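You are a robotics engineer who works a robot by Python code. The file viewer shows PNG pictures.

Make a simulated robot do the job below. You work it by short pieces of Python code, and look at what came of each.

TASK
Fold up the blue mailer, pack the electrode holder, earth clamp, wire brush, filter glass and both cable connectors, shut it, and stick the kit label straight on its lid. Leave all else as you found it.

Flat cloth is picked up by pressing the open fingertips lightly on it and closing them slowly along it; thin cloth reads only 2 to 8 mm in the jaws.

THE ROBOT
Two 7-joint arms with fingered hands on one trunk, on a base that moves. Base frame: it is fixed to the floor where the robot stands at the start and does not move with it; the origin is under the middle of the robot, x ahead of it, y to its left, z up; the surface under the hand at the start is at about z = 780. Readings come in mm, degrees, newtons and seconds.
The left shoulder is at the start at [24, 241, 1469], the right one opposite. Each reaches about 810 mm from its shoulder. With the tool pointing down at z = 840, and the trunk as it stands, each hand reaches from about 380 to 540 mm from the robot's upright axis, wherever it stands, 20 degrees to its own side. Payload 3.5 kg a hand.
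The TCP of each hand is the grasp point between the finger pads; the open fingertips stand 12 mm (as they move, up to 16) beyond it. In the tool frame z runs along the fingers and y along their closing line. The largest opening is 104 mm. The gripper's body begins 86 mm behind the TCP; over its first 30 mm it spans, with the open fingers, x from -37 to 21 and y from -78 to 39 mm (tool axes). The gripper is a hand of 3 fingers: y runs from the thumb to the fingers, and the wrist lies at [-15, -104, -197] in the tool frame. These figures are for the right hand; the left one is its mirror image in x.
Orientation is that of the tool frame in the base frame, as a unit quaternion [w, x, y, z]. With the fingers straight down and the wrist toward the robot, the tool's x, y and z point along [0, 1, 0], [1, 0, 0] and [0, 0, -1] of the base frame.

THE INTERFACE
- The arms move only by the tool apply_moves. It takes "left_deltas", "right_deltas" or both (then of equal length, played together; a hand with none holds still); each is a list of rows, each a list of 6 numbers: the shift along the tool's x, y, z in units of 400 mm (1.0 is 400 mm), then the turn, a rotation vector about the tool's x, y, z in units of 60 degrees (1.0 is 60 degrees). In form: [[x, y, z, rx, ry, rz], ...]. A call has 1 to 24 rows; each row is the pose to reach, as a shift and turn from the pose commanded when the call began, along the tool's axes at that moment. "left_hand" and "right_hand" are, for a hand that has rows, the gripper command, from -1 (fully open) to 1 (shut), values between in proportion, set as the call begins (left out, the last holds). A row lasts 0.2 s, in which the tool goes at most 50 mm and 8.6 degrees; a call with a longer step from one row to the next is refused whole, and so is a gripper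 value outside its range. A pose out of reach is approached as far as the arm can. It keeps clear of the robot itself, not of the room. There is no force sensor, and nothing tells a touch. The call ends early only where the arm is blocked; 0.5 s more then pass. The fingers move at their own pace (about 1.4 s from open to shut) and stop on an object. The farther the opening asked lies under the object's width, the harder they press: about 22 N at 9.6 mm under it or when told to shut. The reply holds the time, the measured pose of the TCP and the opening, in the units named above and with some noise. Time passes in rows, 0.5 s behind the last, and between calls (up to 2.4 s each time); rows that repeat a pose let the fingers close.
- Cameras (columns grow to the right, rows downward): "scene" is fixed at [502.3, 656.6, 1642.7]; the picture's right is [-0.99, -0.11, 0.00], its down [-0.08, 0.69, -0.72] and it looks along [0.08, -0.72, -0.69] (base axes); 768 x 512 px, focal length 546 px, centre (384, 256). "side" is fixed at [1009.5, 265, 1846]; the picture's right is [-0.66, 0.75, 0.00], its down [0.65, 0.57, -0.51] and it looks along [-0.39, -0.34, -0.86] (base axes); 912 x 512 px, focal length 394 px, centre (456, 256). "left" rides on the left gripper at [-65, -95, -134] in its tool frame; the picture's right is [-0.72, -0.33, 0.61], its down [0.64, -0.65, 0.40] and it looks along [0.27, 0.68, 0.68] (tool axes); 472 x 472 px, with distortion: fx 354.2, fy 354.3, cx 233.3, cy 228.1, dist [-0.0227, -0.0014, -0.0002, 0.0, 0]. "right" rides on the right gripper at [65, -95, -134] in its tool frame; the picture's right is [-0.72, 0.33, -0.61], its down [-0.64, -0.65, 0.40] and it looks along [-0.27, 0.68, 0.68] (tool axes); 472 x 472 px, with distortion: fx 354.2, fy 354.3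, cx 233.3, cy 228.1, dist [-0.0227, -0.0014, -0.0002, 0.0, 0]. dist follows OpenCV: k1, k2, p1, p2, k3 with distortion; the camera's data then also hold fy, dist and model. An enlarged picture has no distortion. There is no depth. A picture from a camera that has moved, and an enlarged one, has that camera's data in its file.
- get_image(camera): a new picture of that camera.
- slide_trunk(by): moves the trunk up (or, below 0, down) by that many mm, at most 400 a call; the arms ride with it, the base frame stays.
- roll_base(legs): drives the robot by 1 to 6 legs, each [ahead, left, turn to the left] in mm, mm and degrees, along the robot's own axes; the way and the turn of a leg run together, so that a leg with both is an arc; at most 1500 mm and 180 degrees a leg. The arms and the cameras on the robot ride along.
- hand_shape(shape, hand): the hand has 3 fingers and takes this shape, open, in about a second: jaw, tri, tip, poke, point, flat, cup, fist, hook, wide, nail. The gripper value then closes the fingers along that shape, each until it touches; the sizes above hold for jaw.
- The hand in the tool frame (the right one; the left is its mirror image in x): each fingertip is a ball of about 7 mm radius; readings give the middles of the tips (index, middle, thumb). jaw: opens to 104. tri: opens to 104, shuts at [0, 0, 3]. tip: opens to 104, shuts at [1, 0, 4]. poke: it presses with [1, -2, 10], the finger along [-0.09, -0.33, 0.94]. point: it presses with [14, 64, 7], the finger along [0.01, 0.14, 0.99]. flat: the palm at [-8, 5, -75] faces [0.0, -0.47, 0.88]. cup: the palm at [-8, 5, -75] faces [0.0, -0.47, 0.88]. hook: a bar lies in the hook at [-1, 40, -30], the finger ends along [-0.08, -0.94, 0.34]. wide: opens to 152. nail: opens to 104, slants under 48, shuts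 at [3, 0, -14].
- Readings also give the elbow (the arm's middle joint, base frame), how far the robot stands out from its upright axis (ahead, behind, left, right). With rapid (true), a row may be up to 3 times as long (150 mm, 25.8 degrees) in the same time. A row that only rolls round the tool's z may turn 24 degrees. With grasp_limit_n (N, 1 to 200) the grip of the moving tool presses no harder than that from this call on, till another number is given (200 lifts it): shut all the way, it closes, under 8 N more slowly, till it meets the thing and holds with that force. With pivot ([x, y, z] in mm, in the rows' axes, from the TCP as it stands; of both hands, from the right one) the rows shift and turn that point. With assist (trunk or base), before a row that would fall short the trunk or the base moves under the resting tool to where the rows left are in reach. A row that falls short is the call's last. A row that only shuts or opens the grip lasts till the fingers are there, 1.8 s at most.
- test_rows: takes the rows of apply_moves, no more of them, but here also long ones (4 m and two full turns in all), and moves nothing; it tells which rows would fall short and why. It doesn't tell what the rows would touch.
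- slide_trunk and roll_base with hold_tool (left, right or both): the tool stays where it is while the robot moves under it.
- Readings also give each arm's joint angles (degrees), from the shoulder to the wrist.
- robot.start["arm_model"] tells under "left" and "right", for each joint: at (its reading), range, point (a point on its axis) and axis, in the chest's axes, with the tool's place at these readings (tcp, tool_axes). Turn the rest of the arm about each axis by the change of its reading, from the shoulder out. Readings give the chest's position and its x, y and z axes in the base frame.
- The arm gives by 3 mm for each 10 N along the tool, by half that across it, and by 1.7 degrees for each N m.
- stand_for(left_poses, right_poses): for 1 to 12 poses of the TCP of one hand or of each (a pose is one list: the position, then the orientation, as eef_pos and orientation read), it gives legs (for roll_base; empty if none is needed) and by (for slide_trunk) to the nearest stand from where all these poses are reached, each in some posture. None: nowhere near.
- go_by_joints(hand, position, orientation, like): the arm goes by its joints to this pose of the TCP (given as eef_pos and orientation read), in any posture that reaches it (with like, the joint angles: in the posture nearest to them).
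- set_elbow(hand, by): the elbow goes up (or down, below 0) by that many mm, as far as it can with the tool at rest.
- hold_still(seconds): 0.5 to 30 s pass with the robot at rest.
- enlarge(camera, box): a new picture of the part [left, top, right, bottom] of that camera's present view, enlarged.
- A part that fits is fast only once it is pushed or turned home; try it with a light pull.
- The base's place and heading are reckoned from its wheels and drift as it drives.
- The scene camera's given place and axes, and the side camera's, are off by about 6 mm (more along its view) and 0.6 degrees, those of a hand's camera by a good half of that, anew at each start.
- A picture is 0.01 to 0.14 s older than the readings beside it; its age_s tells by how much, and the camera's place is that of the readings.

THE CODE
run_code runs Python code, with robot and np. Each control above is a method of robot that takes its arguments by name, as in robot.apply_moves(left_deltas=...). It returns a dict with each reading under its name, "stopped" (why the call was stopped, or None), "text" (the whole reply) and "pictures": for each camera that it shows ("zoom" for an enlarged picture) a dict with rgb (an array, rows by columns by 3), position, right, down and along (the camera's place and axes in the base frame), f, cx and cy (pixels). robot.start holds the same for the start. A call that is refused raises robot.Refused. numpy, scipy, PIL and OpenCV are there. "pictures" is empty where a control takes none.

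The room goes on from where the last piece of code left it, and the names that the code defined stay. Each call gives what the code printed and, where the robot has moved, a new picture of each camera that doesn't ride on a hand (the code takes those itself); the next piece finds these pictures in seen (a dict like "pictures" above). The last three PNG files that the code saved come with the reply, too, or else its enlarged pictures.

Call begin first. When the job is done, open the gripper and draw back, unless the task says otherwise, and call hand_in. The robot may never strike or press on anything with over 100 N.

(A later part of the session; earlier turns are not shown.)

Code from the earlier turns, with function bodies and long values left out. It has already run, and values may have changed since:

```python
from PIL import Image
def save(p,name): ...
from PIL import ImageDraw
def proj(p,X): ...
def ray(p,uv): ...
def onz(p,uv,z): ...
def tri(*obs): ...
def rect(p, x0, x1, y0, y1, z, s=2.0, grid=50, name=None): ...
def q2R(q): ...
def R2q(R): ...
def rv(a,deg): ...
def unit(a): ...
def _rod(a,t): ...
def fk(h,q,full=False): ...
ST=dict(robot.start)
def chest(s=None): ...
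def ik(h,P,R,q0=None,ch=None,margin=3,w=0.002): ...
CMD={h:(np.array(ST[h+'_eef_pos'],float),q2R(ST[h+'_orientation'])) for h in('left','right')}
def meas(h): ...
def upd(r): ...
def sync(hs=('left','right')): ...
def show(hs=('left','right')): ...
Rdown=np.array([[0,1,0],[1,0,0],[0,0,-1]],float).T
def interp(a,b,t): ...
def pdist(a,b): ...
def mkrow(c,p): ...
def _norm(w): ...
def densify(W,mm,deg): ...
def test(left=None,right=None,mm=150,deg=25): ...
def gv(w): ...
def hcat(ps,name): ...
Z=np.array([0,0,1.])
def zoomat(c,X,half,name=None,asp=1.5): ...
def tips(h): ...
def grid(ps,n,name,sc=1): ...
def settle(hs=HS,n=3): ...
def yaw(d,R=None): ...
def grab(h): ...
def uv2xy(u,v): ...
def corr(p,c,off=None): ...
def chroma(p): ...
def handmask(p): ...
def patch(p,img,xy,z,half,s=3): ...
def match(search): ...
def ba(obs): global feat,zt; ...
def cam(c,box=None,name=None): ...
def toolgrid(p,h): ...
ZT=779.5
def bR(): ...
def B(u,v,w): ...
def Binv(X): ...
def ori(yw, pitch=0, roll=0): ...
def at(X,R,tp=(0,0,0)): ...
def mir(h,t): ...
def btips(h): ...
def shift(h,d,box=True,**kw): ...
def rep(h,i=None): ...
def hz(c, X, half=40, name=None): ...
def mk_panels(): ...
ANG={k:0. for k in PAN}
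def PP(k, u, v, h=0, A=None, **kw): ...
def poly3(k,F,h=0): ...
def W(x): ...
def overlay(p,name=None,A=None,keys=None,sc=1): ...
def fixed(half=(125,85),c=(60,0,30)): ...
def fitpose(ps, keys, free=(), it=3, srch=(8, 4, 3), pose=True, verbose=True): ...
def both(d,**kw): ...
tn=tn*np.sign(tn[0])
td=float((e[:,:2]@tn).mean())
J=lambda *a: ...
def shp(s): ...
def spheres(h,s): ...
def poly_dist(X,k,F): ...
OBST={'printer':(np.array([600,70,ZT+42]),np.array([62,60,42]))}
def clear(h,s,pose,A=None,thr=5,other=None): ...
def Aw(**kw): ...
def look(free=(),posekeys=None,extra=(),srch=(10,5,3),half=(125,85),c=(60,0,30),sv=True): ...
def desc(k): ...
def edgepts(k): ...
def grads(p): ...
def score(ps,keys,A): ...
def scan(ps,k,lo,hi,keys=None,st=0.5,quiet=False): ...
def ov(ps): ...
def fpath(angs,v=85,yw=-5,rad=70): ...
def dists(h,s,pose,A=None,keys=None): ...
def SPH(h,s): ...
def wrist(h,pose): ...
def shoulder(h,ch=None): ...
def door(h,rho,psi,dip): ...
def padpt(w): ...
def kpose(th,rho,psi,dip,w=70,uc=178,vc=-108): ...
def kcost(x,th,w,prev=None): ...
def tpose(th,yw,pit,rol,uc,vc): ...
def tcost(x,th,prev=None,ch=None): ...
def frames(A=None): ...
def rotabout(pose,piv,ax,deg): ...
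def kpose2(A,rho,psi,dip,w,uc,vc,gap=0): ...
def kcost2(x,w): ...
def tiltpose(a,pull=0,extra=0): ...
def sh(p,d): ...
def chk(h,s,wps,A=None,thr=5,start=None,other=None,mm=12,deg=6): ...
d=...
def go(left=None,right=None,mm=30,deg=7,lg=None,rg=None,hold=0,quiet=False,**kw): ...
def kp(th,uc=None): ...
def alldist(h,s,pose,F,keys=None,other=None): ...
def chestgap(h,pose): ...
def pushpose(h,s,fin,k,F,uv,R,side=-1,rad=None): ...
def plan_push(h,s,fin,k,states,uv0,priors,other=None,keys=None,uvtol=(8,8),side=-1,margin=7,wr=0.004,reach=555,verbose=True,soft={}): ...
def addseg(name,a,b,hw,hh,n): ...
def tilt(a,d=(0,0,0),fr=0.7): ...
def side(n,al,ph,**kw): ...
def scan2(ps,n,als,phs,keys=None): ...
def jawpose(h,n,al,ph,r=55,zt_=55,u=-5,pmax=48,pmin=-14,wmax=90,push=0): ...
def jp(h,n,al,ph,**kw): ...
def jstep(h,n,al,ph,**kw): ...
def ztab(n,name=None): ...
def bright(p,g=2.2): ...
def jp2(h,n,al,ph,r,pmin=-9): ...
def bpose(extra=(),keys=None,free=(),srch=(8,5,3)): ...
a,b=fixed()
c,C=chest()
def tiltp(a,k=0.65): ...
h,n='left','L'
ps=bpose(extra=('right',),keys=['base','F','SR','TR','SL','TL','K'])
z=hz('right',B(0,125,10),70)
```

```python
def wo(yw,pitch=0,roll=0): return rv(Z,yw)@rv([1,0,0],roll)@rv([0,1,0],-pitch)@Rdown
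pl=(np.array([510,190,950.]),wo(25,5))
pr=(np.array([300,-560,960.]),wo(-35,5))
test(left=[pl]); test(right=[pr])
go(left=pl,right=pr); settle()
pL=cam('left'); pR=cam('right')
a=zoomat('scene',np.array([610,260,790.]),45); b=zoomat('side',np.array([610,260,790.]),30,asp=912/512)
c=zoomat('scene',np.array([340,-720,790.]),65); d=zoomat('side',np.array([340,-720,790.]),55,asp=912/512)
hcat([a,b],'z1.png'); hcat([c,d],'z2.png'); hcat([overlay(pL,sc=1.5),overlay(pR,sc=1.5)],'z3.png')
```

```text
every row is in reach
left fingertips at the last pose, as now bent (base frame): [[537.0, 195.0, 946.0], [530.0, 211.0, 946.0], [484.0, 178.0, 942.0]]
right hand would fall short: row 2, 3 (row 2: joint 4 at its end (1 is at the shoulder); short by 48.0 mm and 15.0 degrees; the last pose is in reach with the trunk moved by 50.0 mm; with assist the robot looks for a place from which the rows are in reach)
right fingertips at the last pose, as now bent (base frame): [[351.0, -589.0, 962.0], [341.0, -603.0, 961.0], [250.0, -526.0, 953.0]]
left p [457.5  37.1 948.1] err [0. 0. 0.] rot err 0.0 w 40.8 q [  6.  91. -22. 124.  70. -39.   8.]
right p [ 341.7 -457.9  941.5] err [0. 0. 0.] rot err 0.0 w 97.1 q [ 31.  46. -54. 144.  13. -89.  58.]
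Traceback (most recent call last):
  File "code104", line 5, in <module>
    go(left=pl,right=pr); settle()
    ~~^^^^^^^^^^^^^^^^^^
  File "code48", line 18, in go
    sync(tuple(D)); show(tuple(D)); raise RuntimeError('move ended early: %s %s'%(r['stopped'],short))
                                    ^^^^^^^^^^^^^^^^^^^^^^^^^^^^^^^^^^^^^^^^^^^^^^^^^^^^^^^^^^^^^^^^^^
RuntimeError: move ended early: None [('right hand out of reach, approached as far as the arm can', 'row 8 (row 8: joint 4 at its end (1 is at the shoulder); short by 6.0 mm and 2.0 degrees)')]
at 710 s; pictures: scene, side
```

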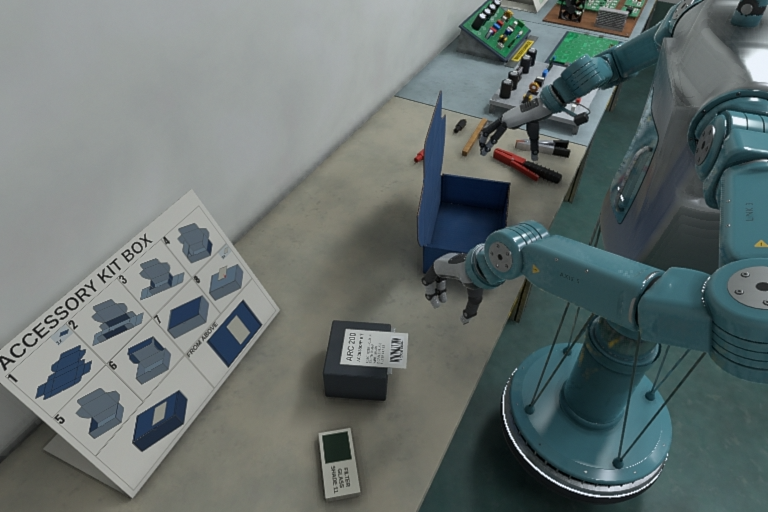

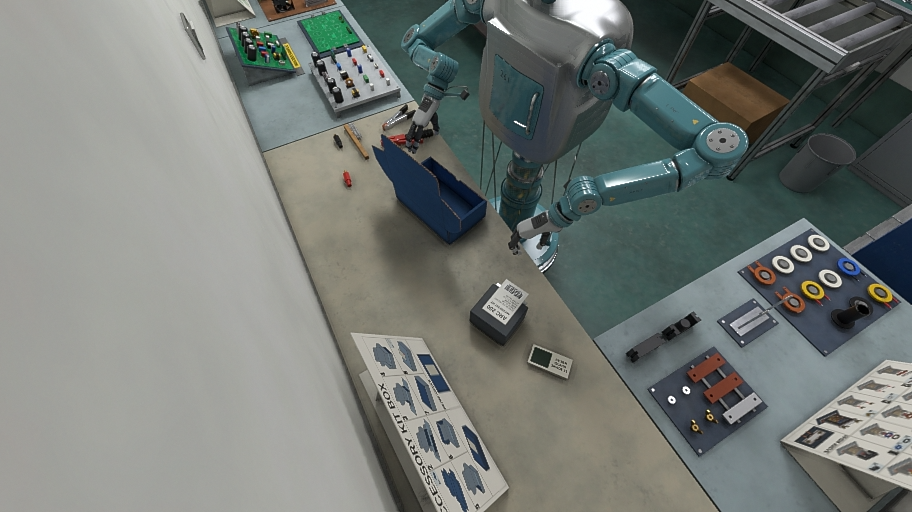

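```python
go(left=pl); 
pL=cam('left'); pR=cam('right')
a=zoomat('scene',np.array([610,260,790.]),45); b=zoomat('side',np.array([610,260,790.]),30,asp=912/512)
c=zoomat('scene',np.array([340,-720,790.]),65); d=zoomat('side',np.array([340,-720,790.]),55,asp=912/512)
hcat([a,b],'z1.png'); hcat([c,d],'z2.png'); hcat([overlay(pL,sc=1.5),overlay(pR,sc=1.5)],'z3.png')
```

```text
left p [510.  191.4 950.5] err [0.  1.4 0.5] rot err 0.2 w 40.8 q [ 18.  97. -40. 116.  34. -50.  89.]
Traceback (most recent call last):
  File "code105", line 3, in <module>
    a=zoomat('scene',np.array([610,260,790.]),45); b=zoomat('side',np.array([610,260,790.]),30,asp=912/512)
  File "code11", line 9, in zoomat
    return cam(c,[u-half*asp,v-half,u+half*asp,v+half],name)
  File "code15", line 3, in cam
    p=robot.enlarge(camera=c,box=[int(round(b)) for b in box])['pictures']['zoom'] if box is not None else robot.get_image(camera=c)['pictures'][c]
      ~~~~~~~~~~~~~^^^^^^^^^^^^^^^^^^^^^^^^^^^^^^^^^^^^^^^^^^^
Refused: 513 is not a number from 0 to 512
at 716 s; pictures: scene, side
```

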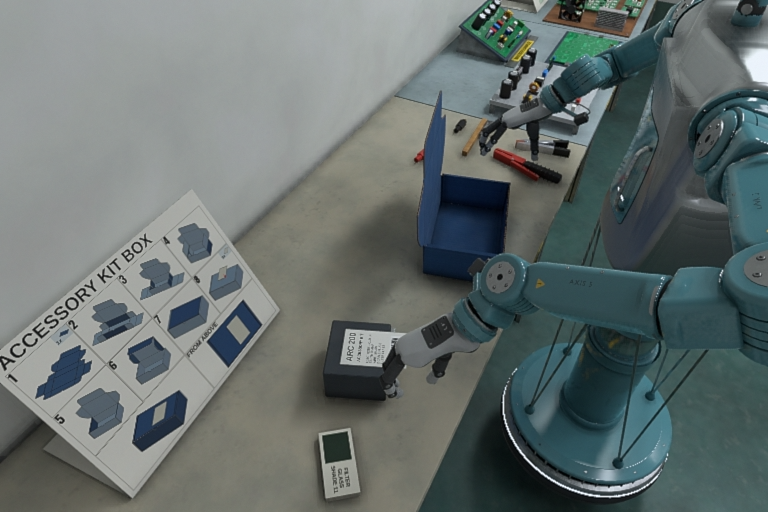

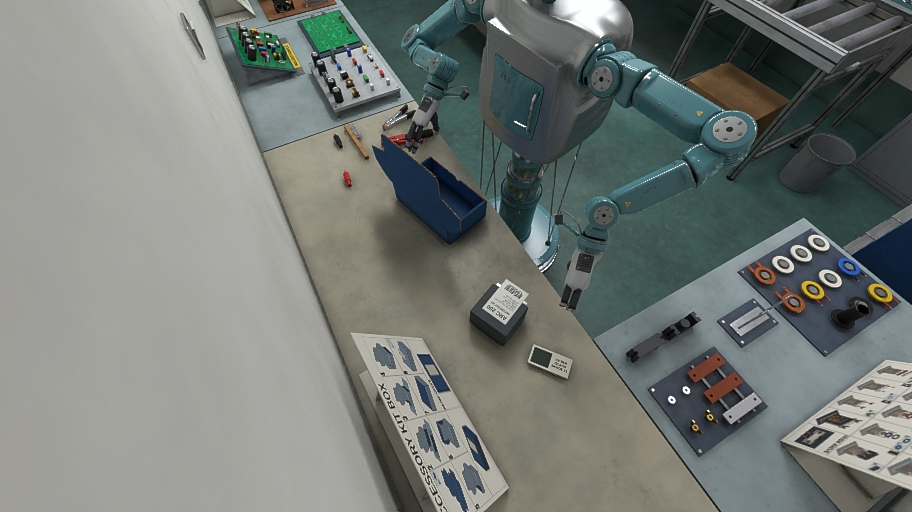

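```python
a=zoomat('scene',np.array([610,255,790.]),43); b=zoomat('side',np.array([610,260,790.]),30,asp=912/512)
c=zoomat('scene',np.array([340,-720,790.]),65); d=zoomat('side',np.array([340,-720,790.]),55,asp=912/512)
hcat([a,b],'z1.png'); hcat([c,d],'z2.png'); hcat([overlay(pL,sc=1.5),overlay(pR,sc=1.5)],'z3.png')
```

```text
at 719 s; pictures: z1.png, z2.png, z3.png
```

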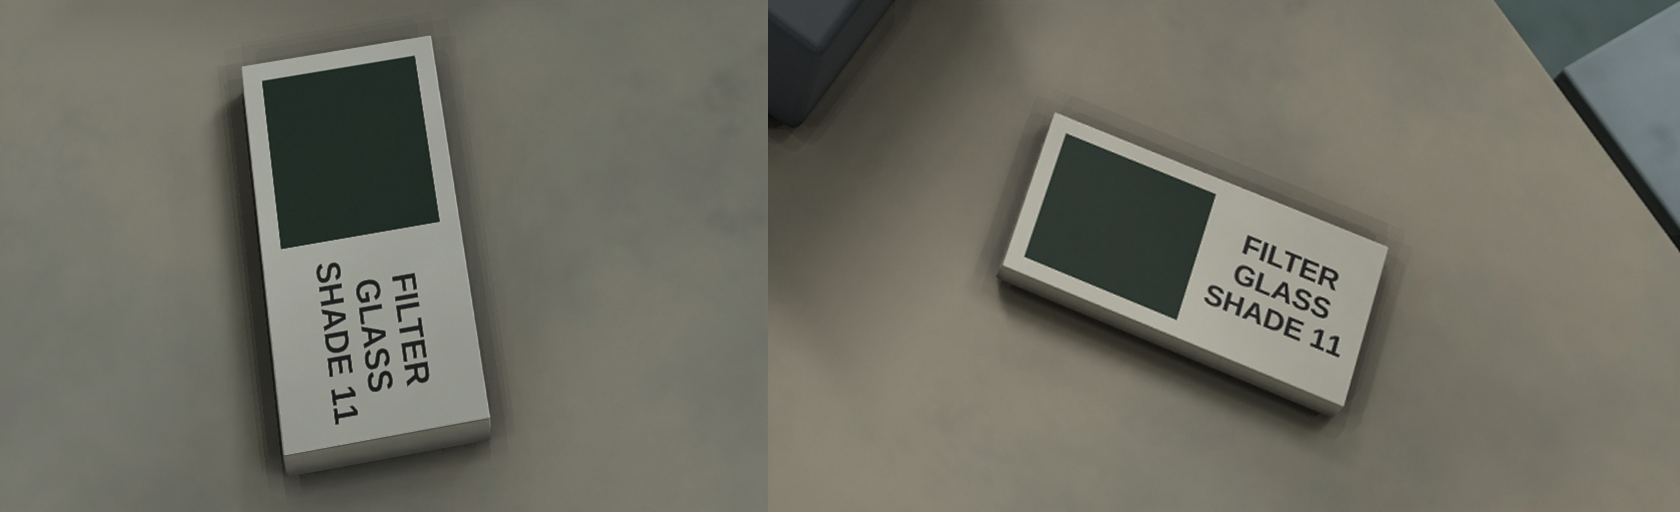

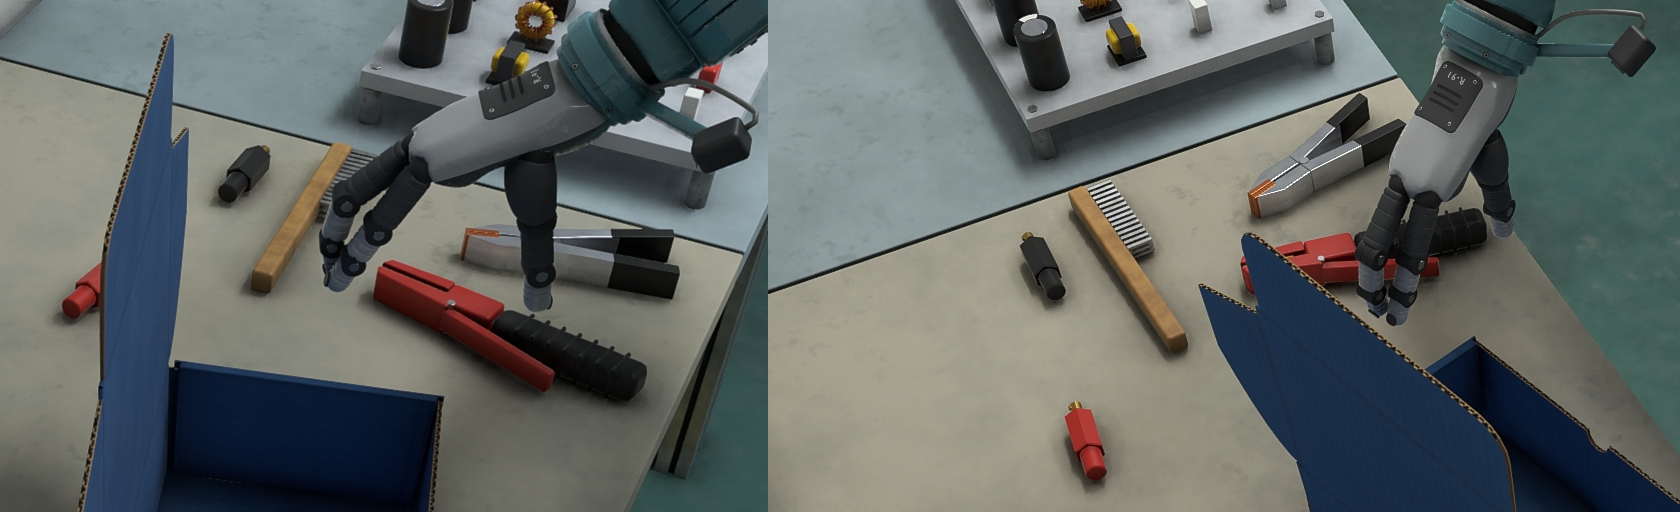

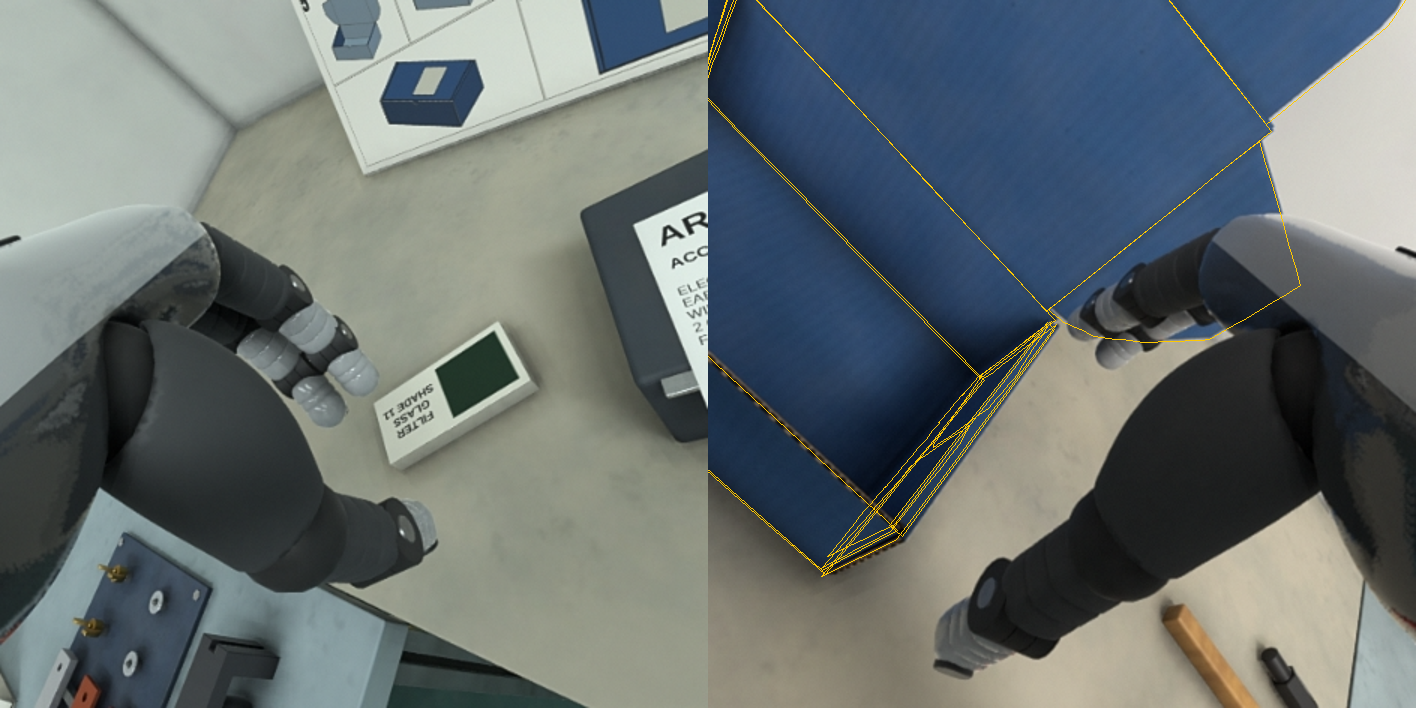

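```python
obs=[((242,66),(235,266),(499,321)),((431,36),(287,113),(533,377)),((490,418),(620,247),(390,462)),((283,454),(576,406),(374,403))]
FG=[]
for u1,u2,u3 in obs:
    X,e=tri((a,u1),(b,u2),(pL,np.array(u3)/1.5)); print(X,e, onz(pL,np.array(u3)/1.5,X[2])); FG.append(X)
FG=np.array(FG); print(FG.mean(0),[np.linalg.norm(FG[i]-FG[i-1]).round(1) for i in range(4)])
dv=(FG[2]+FG[3]-FG[0]-FG[1]); print('long axis',np.degrees(np.arctan2(dv[1],dv[0])))
```

```text
[659.2 208.6 793.9] [0.9, 0.8, 0.6] [658.4 208.5 793.9]
[608.5 192.  794.1] [0.3, 1.0, 1.1] [609.  191.1 794.1]
[575.4 297.2 795.6] [0.2, 0.2, 0.0] [575.5 297.3 795.6]
[626.1 313.4 795.1] [0.9, 0.4, 0.8] [625.2 313.4 795.1]
[617.3 252.8 794.7] [np.float64(109.9), np.float64(53.3), np.float64(110.3), np.float64(53.2)]
long axis 107.48745657112751
at 719 s; pictures: none, as the robot has not moved
```

```python
def rollto(x,y,hd,**kw):
    x0,y0,h0=ST['robot x, y, heading']; d=rv(Z,-h0)@np.array([x-x0,y-y0,0]); dh=hd-h0
    if abs(dh)<0.6: legs=[[float(d[0]),float(d[1]),0]]
    else: legs=[[float(d[0]),float(d[1]),0],[0,0,float(dh)]]
    r=upd(robot.roll_base(legs=legs,**kw)); sync(); print(r['stopped'],r['robot x, y, heading'],r['chest position'],'edge dist',round(td-tn@np.array(r['robot x, y, heading'][:2])))
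go(left=(np.array([480,150,960.]),wo(0,5)),quiet=True)
rollto(-75,-430,-10.4,hold_tool='right'); show()
c=zoomat('scene',np.array([340,-720,790.]),65); d=zoomat('side',np.array([340,-720,790.]),55,asp=912/512)
hcat([c,d],'z2.png')
```

```text
None [-76.4, -434.2, -10.0] [-40.6, -437.6, 1250.4] edge dist 268
left p [395.7 -31.1 961.7] err [0. 0. 0.] rot err 0.0 w 40.8 q [ 17. 107. -47. 123.  29. -27.  82.]
right p [ 341.5 -459.6  940.9] err [0. 0. 0.] rot err 0.0 w 97.1 q [ 44.   6. -67. 113.   3. -99.  58.]
at 729 s; pictures: scene, side, z2.png
```

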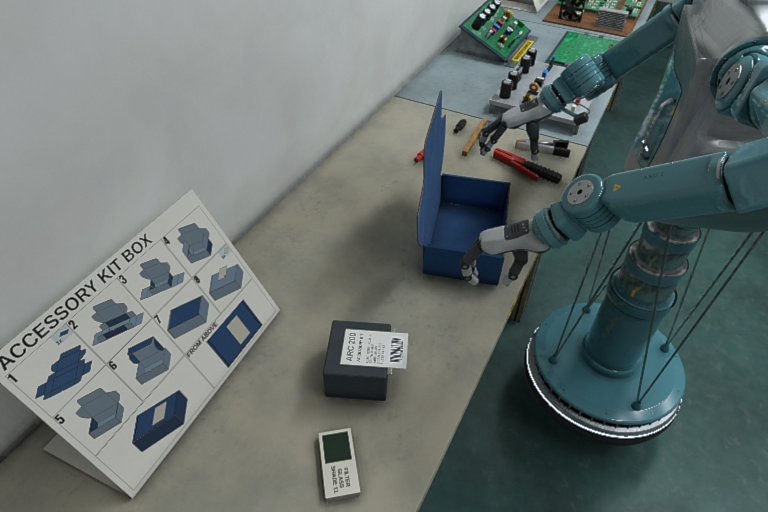

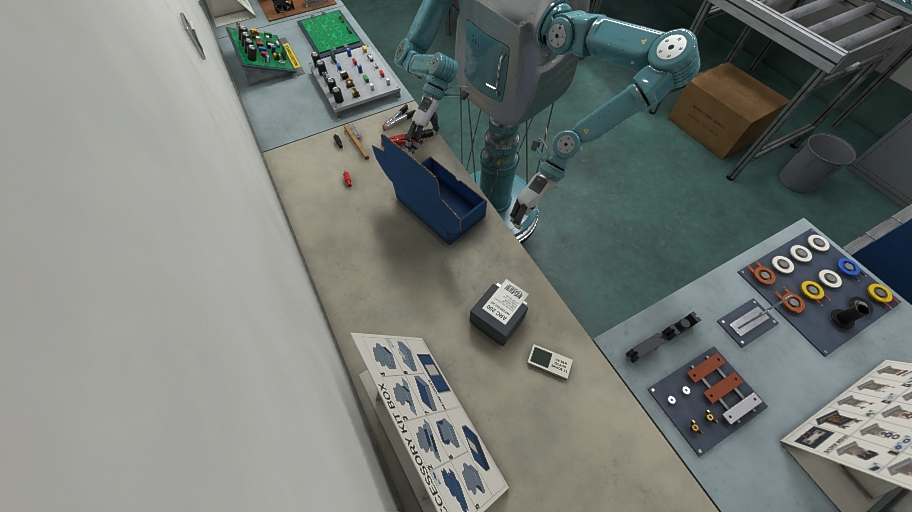

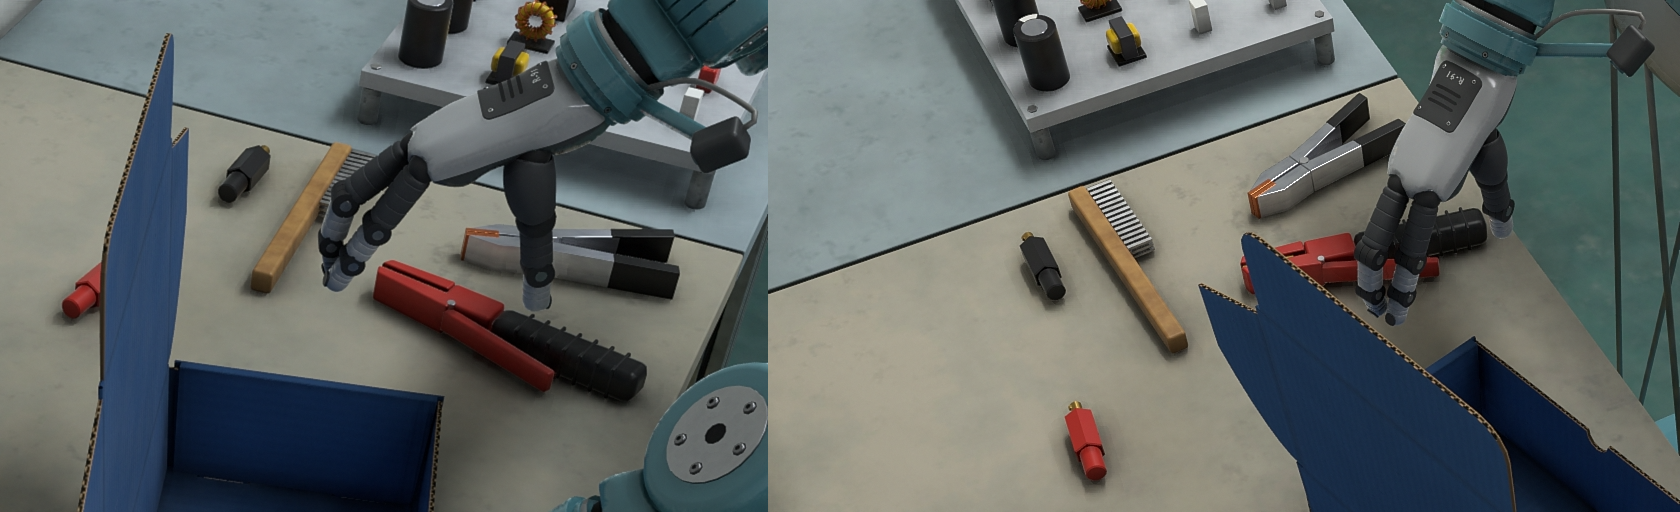

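```python
pr=(np.array([255,-690,930.]),wo(60,0))
test(right=[pr])
go(right=pr); print(ST['right_elbow'])
pR=cam('right')
c=zoomat('scene',np.array([240,-690,790.]),43); d=zoomat('side',np.array([240,-690,790.]),43,asp=912/512)
hcat([c,d],'z1.png'); overlay(pR,'z2.png',sc=2)
```

```text
every row is in reach
right fingertips at the last pose, as now bent (base frame): [[279.0, -635.0, 927.0], [294.0, -644.0, 926.0], [225.0, -741.0, 928.0]]
right p [ 256.3 -689.7  929.6] err [ 1.3  0.3 -0.4] rot err 0.4 w 97.1 q [ 44.  65. -55. 124.  79. -54. -22.]
[-8.7, -954.3, 1141.7]
at 734 s; pictures: scene, side, z1.png, z2.png
```

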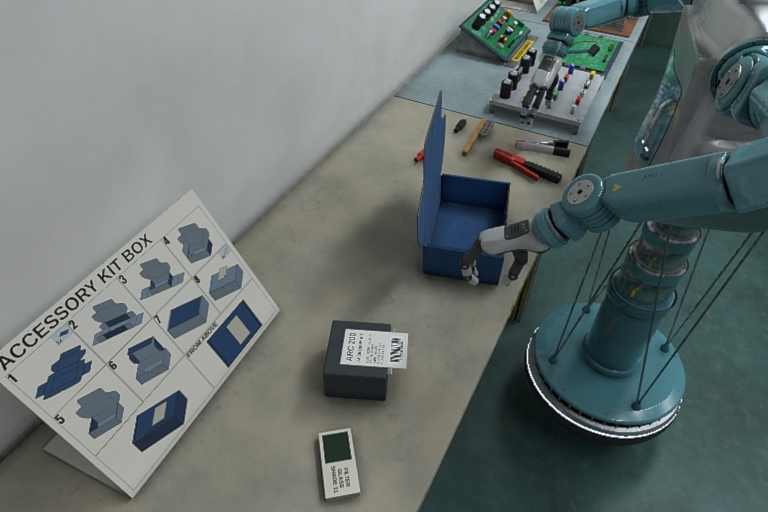

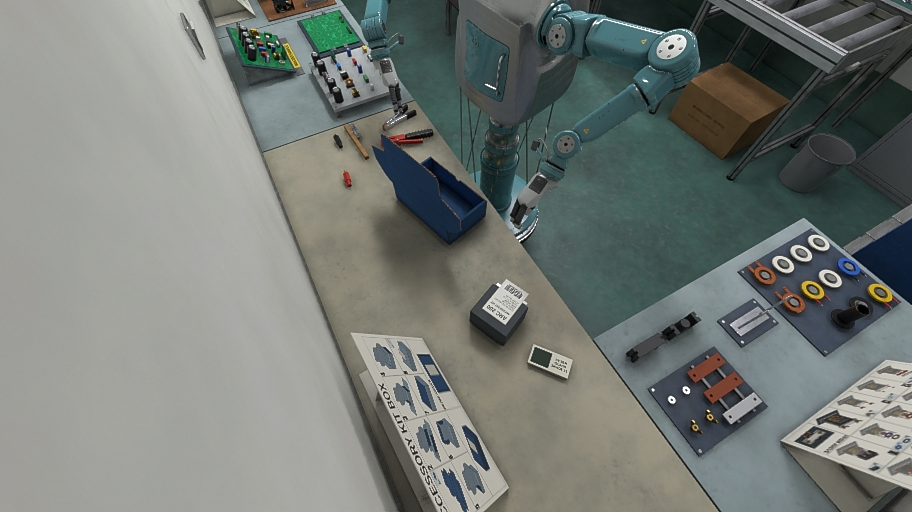

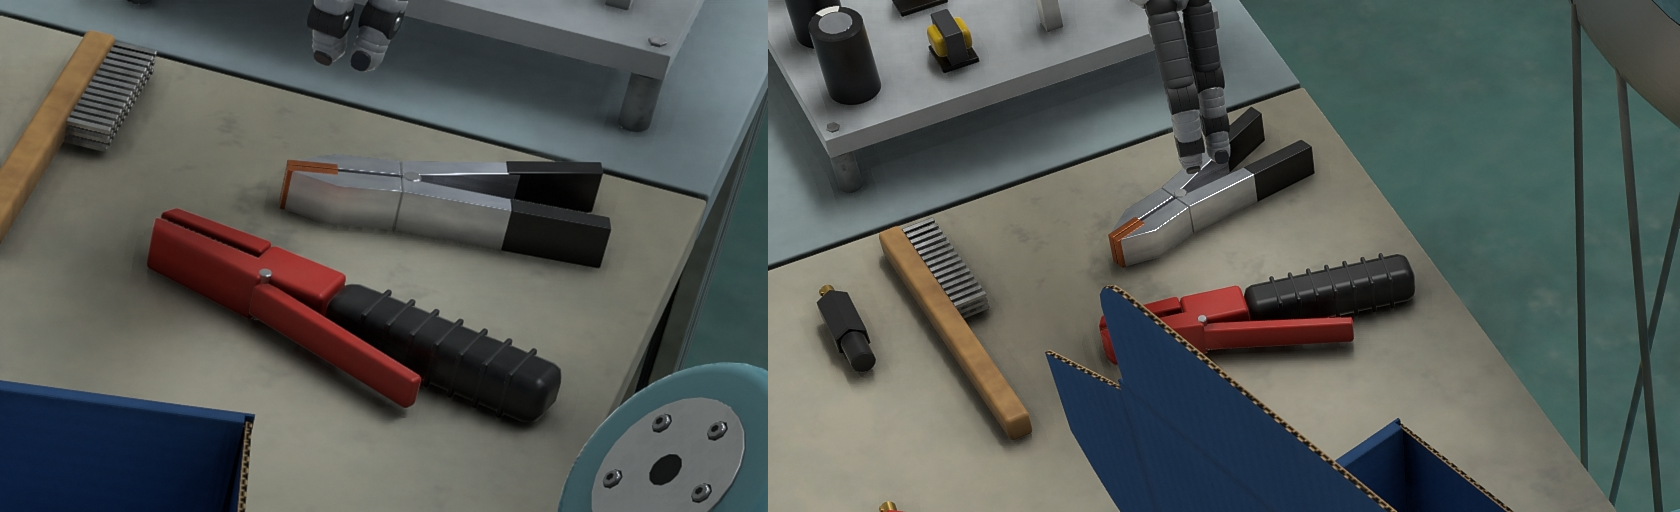

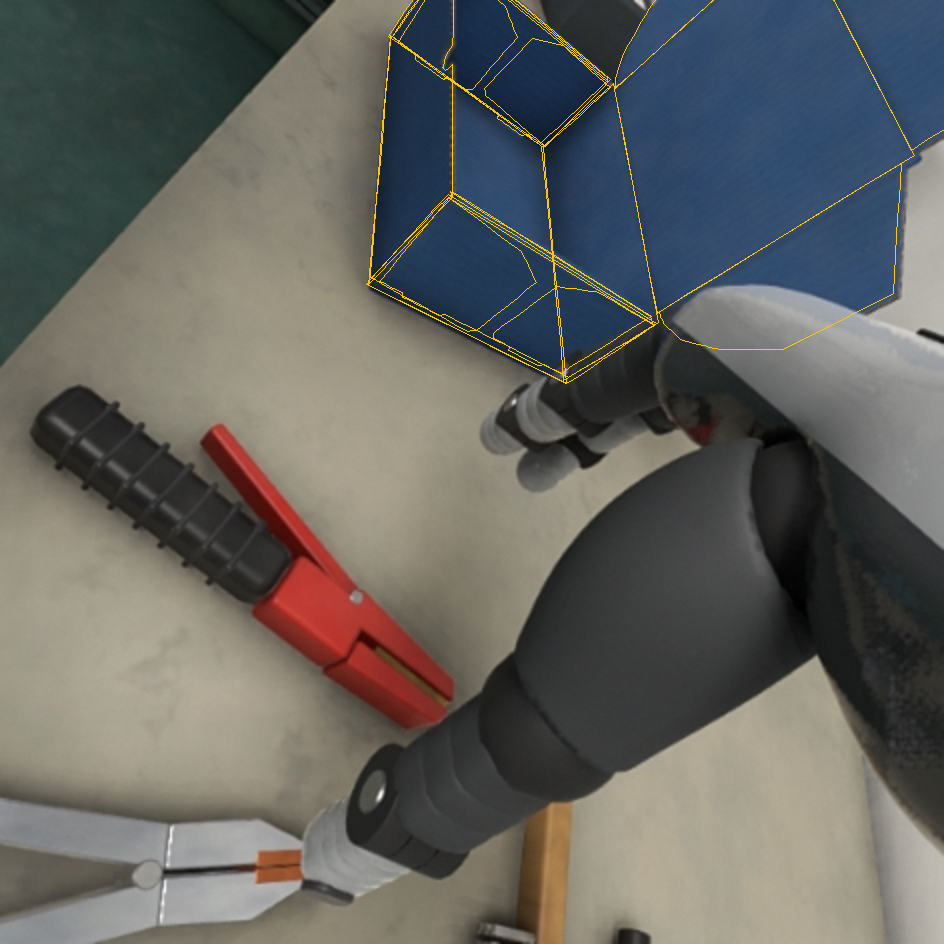

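```python
Xh,e=tri((c,(265,272)),(d,(434,319)),(pR,np.array((356,597))/2)); print('holder pin',Xh,e)
Xc,e=tri((c,(413,177)),(d,(413,192)),(pR,np.array((147,874))/2)); print('clamp pin',Xc,e)
X,e=tri((c,(418,377)),(d,(585,319)),(pR,np.array((209,432))/2)); print('lever end',X,e)
X,e=tri((c,(609,219)),(d,(544,146))); print('clamp near handle end',X,e)
X,e=tri((c,(601,165)),(d,(492,112))); print('clamp far handle end',X,e)
X,e=tri((c,(288,163)),(d,(344,235))); print('clamp tip',X,e)
ims=[rect(p,110,370,-800,-540,z,s=2.5,grid=20) for p,z in ((pR,803),(d,803))]
hcat(ims,'z1.png')
```

```text
holder pin [ 300.2 -647.6  803.8] [1.2, 1.0, 1.8]
clamp pin [ 225.3 -743.4  801.6] [1.5, 0.8, 2.3]
lever end [ 234.2 -581.5  797.5] [0.7, 1.9, 1.8]
clamp near handle end [ 139.4 -704.9  807.9] [1.7, 1.7]
clamp far handle end [ 135.9 -757.1  805.3] [1.4, 1.4]
clamp tip [ 282.7 -747.2  801.2] [0.2, 0.2]
at 734 s; pictures: z1.png
```

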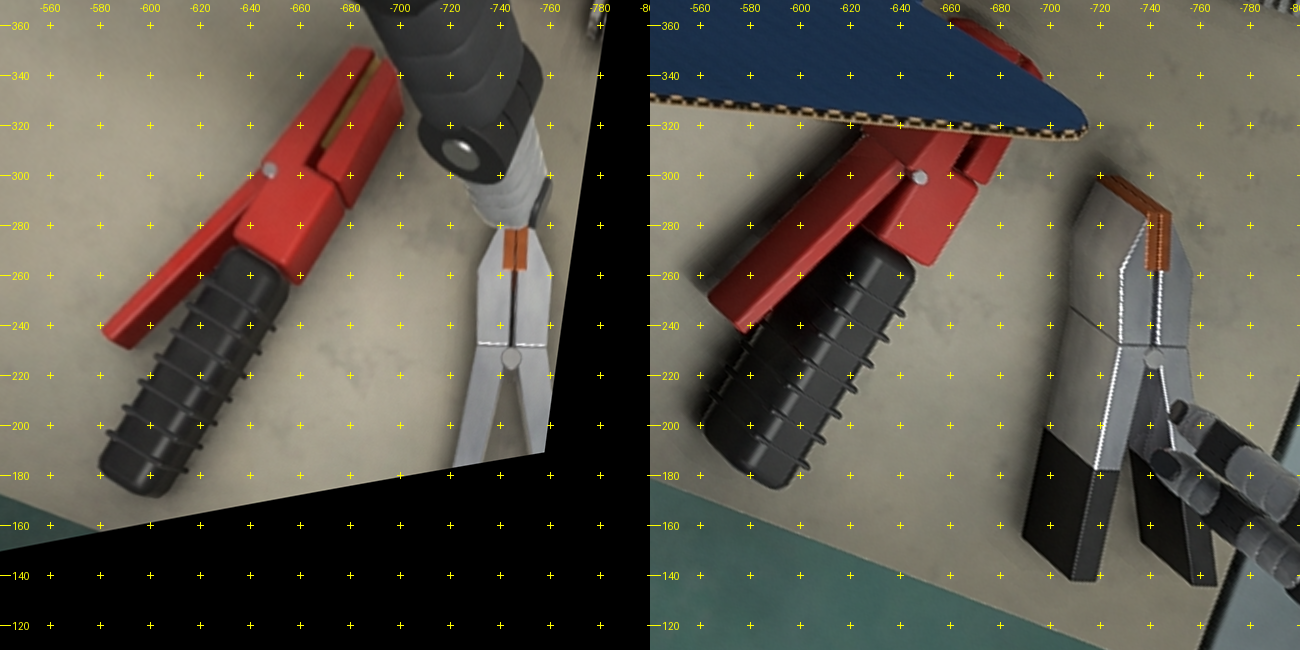

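```python
for wdt in (25,40,52):
  for pit in (-12,-6,0,6):
    ok=[u for u in range(-60,60,2) if not {k:v for k,v in clear('right',wdt,at(B(u,0,18),ori(0,pit)),None,3).items() if 'base' not in k and 'table' not in k}]
    print(wdt,pit,(min(ok),max(ok)) if ok else None)
for yw in (90,60,45):
    ok=[(u,v) for u in range(-60,61,10) for v in range(-110,111,5) if not {k:v for k,v in clear('right',35,at(B(u,v,16),ori(yw,0)),None,3).items() if 'base' not in k and 'table' not in k}]
    ok=np.array(ok); print(yw,ok.min(0),ok.max(0))
n_,C_,r_=spheres('right',40)
for a_,b_,c_ in zip(n_,C_,r_): print(a_,b_.round(0),round(c_,1),end='; ')
```

```text
25 -12 (-38, 22)
25 -6 (-32, 24)
25 0 (-26, 28)
25 6 (-22, 30)
40 -12 (-34, 14)
40 -6 (-28, 18)
40 0 (-22, 20)
40 6 (-18, 24)
52 -12 (-28, 10)
52 -6 (-26, 12)
52 0 (-60, 16)
52 6 (-16, 20)
90 [-50 -70] [20 65]
60 [-40 -75] [30 75]
45 [-30 -80] [20 80]
i1 [  8.  31. -82.] 9.0; i1 [  8.  31. -78.] 9.0; i1 [  8.  32. -73.] 9.0; i1 [  8.  32. -69.] 9.0; i1 [  8.  33. -65.] 9.0; i1 [  8.  33. -61.] 9.0; i1 [  7.  34. -56.] 9.0; i1 [  7.  34. -52.] 9.0; i1 [  7.  35. -48.] 9.0; i1 [  7.  35. -43.] 9.0; i1 [  7.  36. -39.] 9.0; i1 [  7.  36. -35.] 9.0; i2 [  7.  36. -35.] 8.5; i2 [  7.  36. -31.] 8.3; i2 [  7.  35. -27.] 8.2; i2 [  6.  34. -22.] 8.0; i2 [  6.  33. -18.] 7.8; i2 [  6.  33. -14.] 7.7; i2 [  6.  32. -10.] 7.5; i3 [  6.  32. -10.] 7.5; i3 [ 6. 30. -6.] 7.3; i3 [ 6. 28. -1.] 7.2; i3 [ 6. 26.  3.] 7.0; m1 [-12.  35. -84.] 9.0; m1 [-12.  36. -80.] 9.0; m1 [-12.  37. -76.] 9.0; m1 [-12.  38. -72.] 9.0; m1 [-12.  39. -68.] 9.0; m1 [-12.  41. -64.] 9.0; m1 [-12.  42. -60.] 9.0; m1 [-11.  43. -56.] 9.0; m1 [-11.  44. -52.] 9.0; m1 [-11.  45. -48.] 9.0; m1 [-11.  46. -44.] 9.0; m1 [-11.  47. -40.] 9.0; m1 [-11.  48. -36.] 9.0; m1 [-11.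  50. -32.] 9.0; m2 [-11.  50. -32.] 8.5; m2 [-11.  48. -28.] 8.4; m2 [-11.  47. -24.] 8.2; m2 [-11.  45. -21.] 8.1; m2 [-11.  44. -17.] 7.9; m2 [-11.  43. -13.] 7.8; m2 [-11.  41.  -9.] 7.6; m2 [-11.  40.  -6.] 7.5; m3 [-11.  40.  -6.] 7.5; m3 [-11.  36.  -3.] 7.4; m3 [-11.  33.  -1.] 7.2; m3 [-11.  29.   1.] 7.1; m3 [-11.  26.   4.] 7.0; t1 [   5.  -31. -100.] 14.0; t1 [  5. -32. -96.] 13.8; t1 [  4. -33. -92.] 13.7; t1 [  4. -33. -87.] 13.5; t1 [  4. -34. -83.] 13.3; t1 [  4. -35. -79.] 13.2; t1 [  4. -36. -75.] 13.0; t1 [  3. -36. -71.] 12.8; t1 [  3. -37. -66.] 12.7; t1 [  3. -38. -62.] 12.5; t1 [  2. -39. -58.] 12.3; t1 [  2. -40. -54.] 12.2; t1 [  2. -40. -50.] 12.0; t2 [  2. -40. -50.] 10.0; t2 [  2. -40. -45.] 9.9; t2 [  2. -40. -41.] 9.8; t2 [  1. -39. -37.] 9.6; t2 [  1. -39. -33.] 9.5; t2 [  1. -39. -29.] 9.4; t2 [  0. -38. -24.] 9.2; t2 [  0. -38. -20.] 9.1; t2 [  0. -37. -16.] 9.0; t3 [  0. -37. -16.] 8.5; t3 [ -0. -35. -12.] 8.4; t3 [ -0. -33.  -8.] 8.2; t3 [ -0. -31.  -4.] 8.1; t3 [ -0. -29.  -0.] 7.9; t3 [ -0. -27.   3.] 7.8; palm [  8.  24. -86.] 12.0; palm [  8.  20. -88.] 12.4; palm [  8.  17. -89.] 12.8; palm [  8.  13. -91.] 13.1; palm [  8.  10. -93.] 13.5; palm [  8.   6. -95.] 13.9; palm [  8.   2. -96.] 14.3; palm [  8.  -1. -98.] 14.7; palm [   8.   -5. -100.] 15.0; palm [   8.   -9. -101.] 15.4; palm [   8.  -12. -103.] 15.8; palm [   8.  -16. -105.] 16.2; palm [   8.  -19. -107.] 16.6; palm [   8.  -23. -108.] 17.0; palm [   8.  -27. -110.] 17.3; palm [   8.  -30. -112.] 17.7; palm [   8.  -34. -113.] 18.1; palm [   8.  -38. -115.] 18.5; palm [   8.  -41. -117.] 18.9; palm [   8.  -45. -119.] 19.2; palm [   8.  -48. -120.] 19.6; palm [   8.  -52. -122.] 20.0; palm [ -4.  24. -86.] 12.0; palm [ -4.  20. -88.] 12.4; palm [ -4.  17. -89.] 12.8;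 palm [ -4.  13. -91.] 13.1; palm [ -4.  10. -93.] 13.5; palm [ -4.   6. -95.] 13.9; palm [ -4.   2. -96.] 14.3; palm [ -4.  -1. -98.] 14.7; palm [  -4.   -5. -100.] 15.0; palm [  -4.   -9. -101.] 15.4; palm [  -4.  -12. -103.] 15.8; palm [  -4.  -16. -105.] 16.2; palm [  -4.  -19. -107.] 16.6; palm [  -4.  -23. -108.] 17.0; palm [  -4.  -27. -110.] 17.3; palm [  -4.  -30. -112.] 17.7; palm [  -4.  -34. -113.] 18.1; palm [  -4.  -38. -115.] 18.5; palm [  -4.  -41. -117.] 18.9; palm [  -4.  -45. -119.] 19.2; palm [  -4.  -48. -120.] 19.6; palm [  -4.  -52. -122.] 20.0; palm [-16.  24. -86.] 12.0; palm [-16.  20. -88.] 12.4; palm [-16.  17. -89.] 12.8; palm [-16.  13. -91.] 13.1; palm [-16.  10. -93.] 13.5; palm [-16.   6. -95.] 13.9; palm [-16.   2. -96.] 14.3; palm [-16.  -1. -98.] 14.7; palm [ -16.   -5. -100.] 15.0; palm [ -16.   -9. -101.] 15.4; palm [ -16.  -12. -103.] 15.8; palm [ -16.  -16. -105.] 16.2; palm [ -16.  -19. -107.] 16.6; palm [ -16.  -23. -108.] 17.0; palm [ -16.  -27. -110.] 17.3; palm [ -16.  -30. -112.] 17.7; palm [ -16.  -34. -113.] 18.1; palm [ -16.  -38. -115.] 18.5; palm [ -16.  -41. -117.] 18.9; palm [ -16.  -45. -119.] 19.2; palm [ -16.  -48. -120.] 19.6; palm [ -16.  -52. -122.] 20.0; flange [ -15.  -66. -146.] 38.0; flange [ -15.  -69. -149.] 38.7; flange [ -15.  -71. -153.] 39.3; flange [ -15.  -74. -156.] 40.0; flange [ -15.  -76. -160.] 40.7; flange [ -15.  -79. -163.] 41.3; flange [ -15.  -81. -166.] 42.0; flange [ -15.  -84. -170.] 42.7; flange [ -15.  -86. -173.] 43.3; flange [ -15.  -89. -177.] 44.0; flange [ -15.  -91. -180.] 44.7; flange [ -15.  -94. -183.] 45.3; flange [ -15.  -96. -187.] 46.0; flange [ -15.  -99. -190.] 46.7; flange [ -15. -101. -194.] 47.3; flange [ -15. -104. -197.] 48.0; cam [  65.  -97. -136.] 22.0; cam [  67.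 -100. -139.] 22.0; cam [  68. -103. -142.] 22.0; cam [  70. -106. -146.] 22.0; cam [  71. -109. -149.] 22.0; cam [  73. -112. -152.] 22.0; cam [  10.  -70. -150.] 8.0; cam [  13.  -72. -150.] 8.0; cam [  17.  -74. -150.] 8.0; cam [  20.  -77. -150.] 8.0; cam [  24.  -79. -150.] 8.0; cam [  27.  -81. -150.] 8.0; cam [  31.  -83. -150.] 8.0; cam [  34.  -85. -150.] 8.0; cam [  38.  -88. -150.] 8.0; cam [  41.  -90. -150.] 8.0; cam [  44.  -92. -150.] 8.0; cam [  48.  -94. -150.] 8.0; cam [  51.  -96. -150.] 8.0; cam [  55.  -98. -150.] 8.0; cam [  58. -101. -150.] 8.0; cam [  62. -103. -150.] 8.0; cam [  65. -105. -150.] 8.0;
at 734 s; pictures: none, as the robot has not moved
```

```python
for k in list(OBST):
    if k.startswith('holder'): del OBST[k]
OBST['clamp']=(np.array([210,-742,792.]),np.array([75,20,12]))
G=np.array([276,-644.2,ZT+15]); Rg=wo(54,2)
g0=(G+[0,0,70],Rg); g1=(G,Rg)
chk('right',62,[g0,g1],thr=8); test(right=[g0,g1])
go(right=g0,rg=gv(62),quiet=True,grasp_limit_n=200)
go(right=(G+[0,0,32],Rg),mm=12,quiet=True); show(('right',))
pR=cam('right'); d=zoomat('side',G,43,asp=912/512)
def mark(p,Xs,sc=1,col=(255,255,0)):
    im=Image.fromarray(np.asarray(p['rgb']).astype(np.uint8)); im=im.resize((int(im.width*sc),int(im.height*sc)),Image.BICUBIC); dr=ImageDraw.Draw(im)
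    for X in Xs:
        u,v=(proj(p,np.asarray(X,float))+.5)*sc-.5; dr.line([(u-5,v),(u+5,v)],fill=col); dr.line([(u,v-5),(u,v+5)],fill=col)
    return im
Xs=[G+[0,0,9]+Rg[:,1]*s for s in (-19,0,19)]+[Xh]
hcat([mark(pR,Xs,1.5),mark(d,Xs)],'z1.png')
```

```text
n 13 reach 393 {'i3-table': (6.1, 12), 'm3-table': (5.3, 12), 't3-table': (2.4, 12)}
every row is in reach
right fingertips at the last pose, as now bent (base frame): [[306.0, -592.0, 794.0], [320.0, -602.0, 793.0], [241.0, -692.0, 791.0]]
right p [ 276.4 -642.5  823.8] err [ 0.4  1.7 -2.7] rot err 0.4 w 63.5 q [ 35.  51. -61. 112.  60. -44. -16.]
at 739 s; pictures: scene, side, z1.png
```

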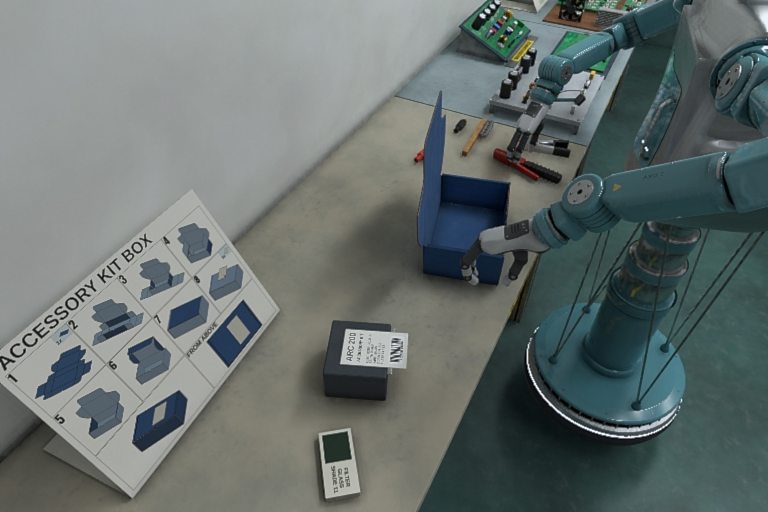

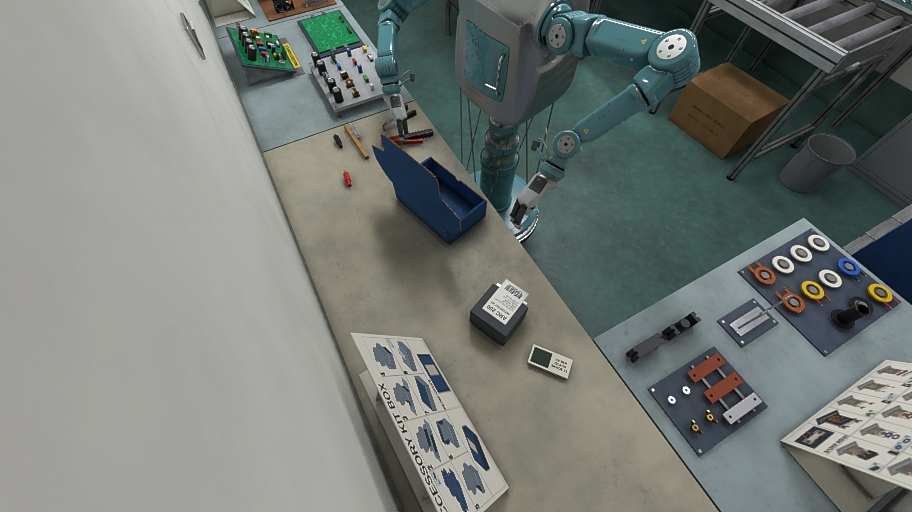

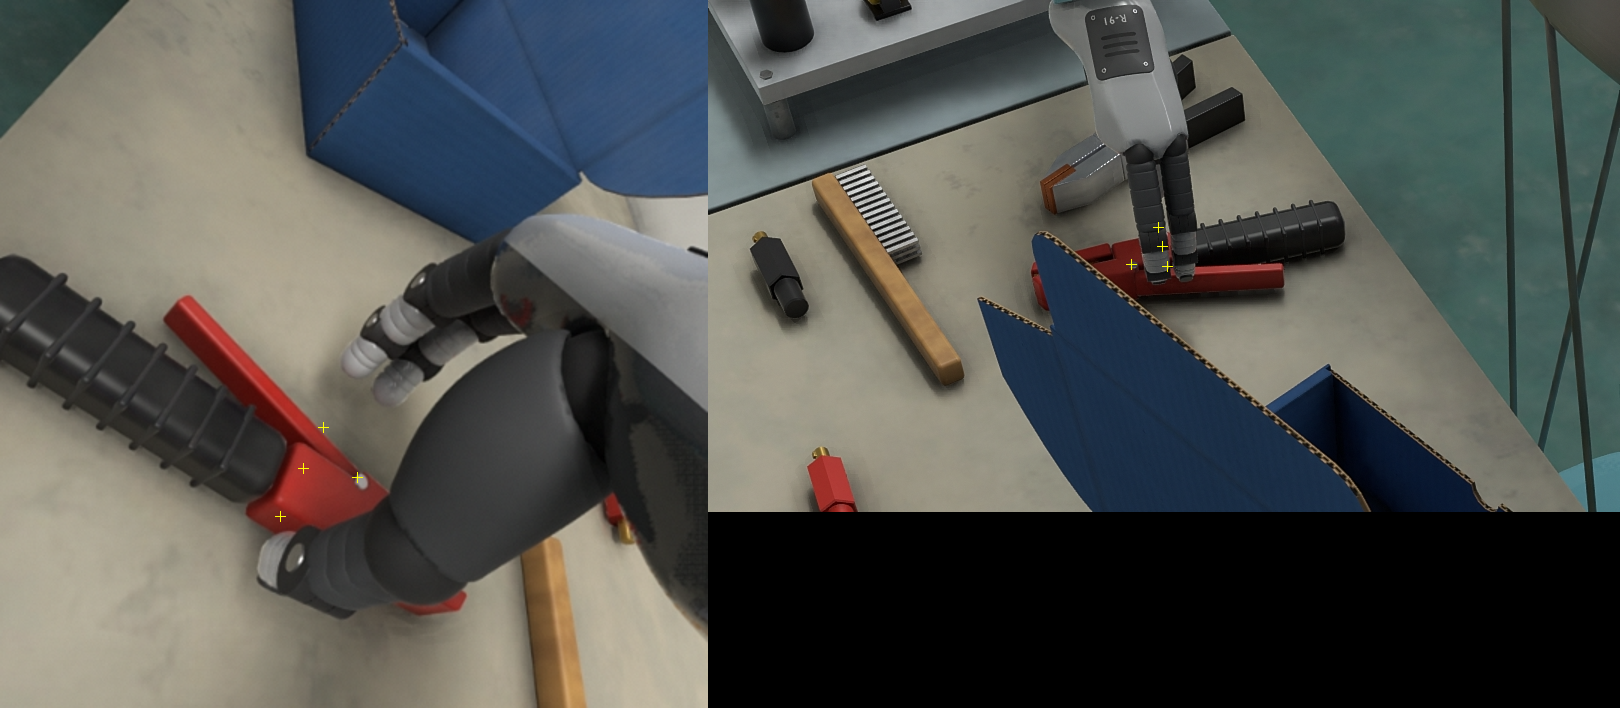

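```python
go(right=(G+[0,-1.5,2],Rg),mm=8,quiet=True); show(('right',))
go(rg=1,hold=3,quiet=True); show(('right',)); print(ST['right_fingertips'])
zg=ST['right_eef_pos'][2]
go(right=(G+[0,-1.5,27],Rg),mm=5,hold=2,quiet=True); show(('right',))
pR=cam('right'); c=zoomat('scene',G,43)
hcat([mark(pR,[],1.5),c],'z1.png')
```

```text
right p [ 276.9 -644.2  796.3] err [ 0.9  1.5 -0.2] rot err 0.4 w 63.5 q [ 33.  50. -63. 107.  60. -41. -19.]
right p [ 277.  -644.6  796.3] err [ 1.   1.1 -0.2] rot err 0.3 w 29.9 q [ 33.  50. -62. 107.  60. -41. -19.]
[[6.1, 22.6, 4.2], [-11.4, 20.2, 4.5], [-0.1, -24.5, 3.2]]
right p [ 276.  -645.1  820.9] err [ 0.   0.6 -0.6] rot err 0.3 w 29.8 q [ 35.  51. -61. 111.  60. -44. -16.]
at 744 s; pictures: scene, side, z1.png
```

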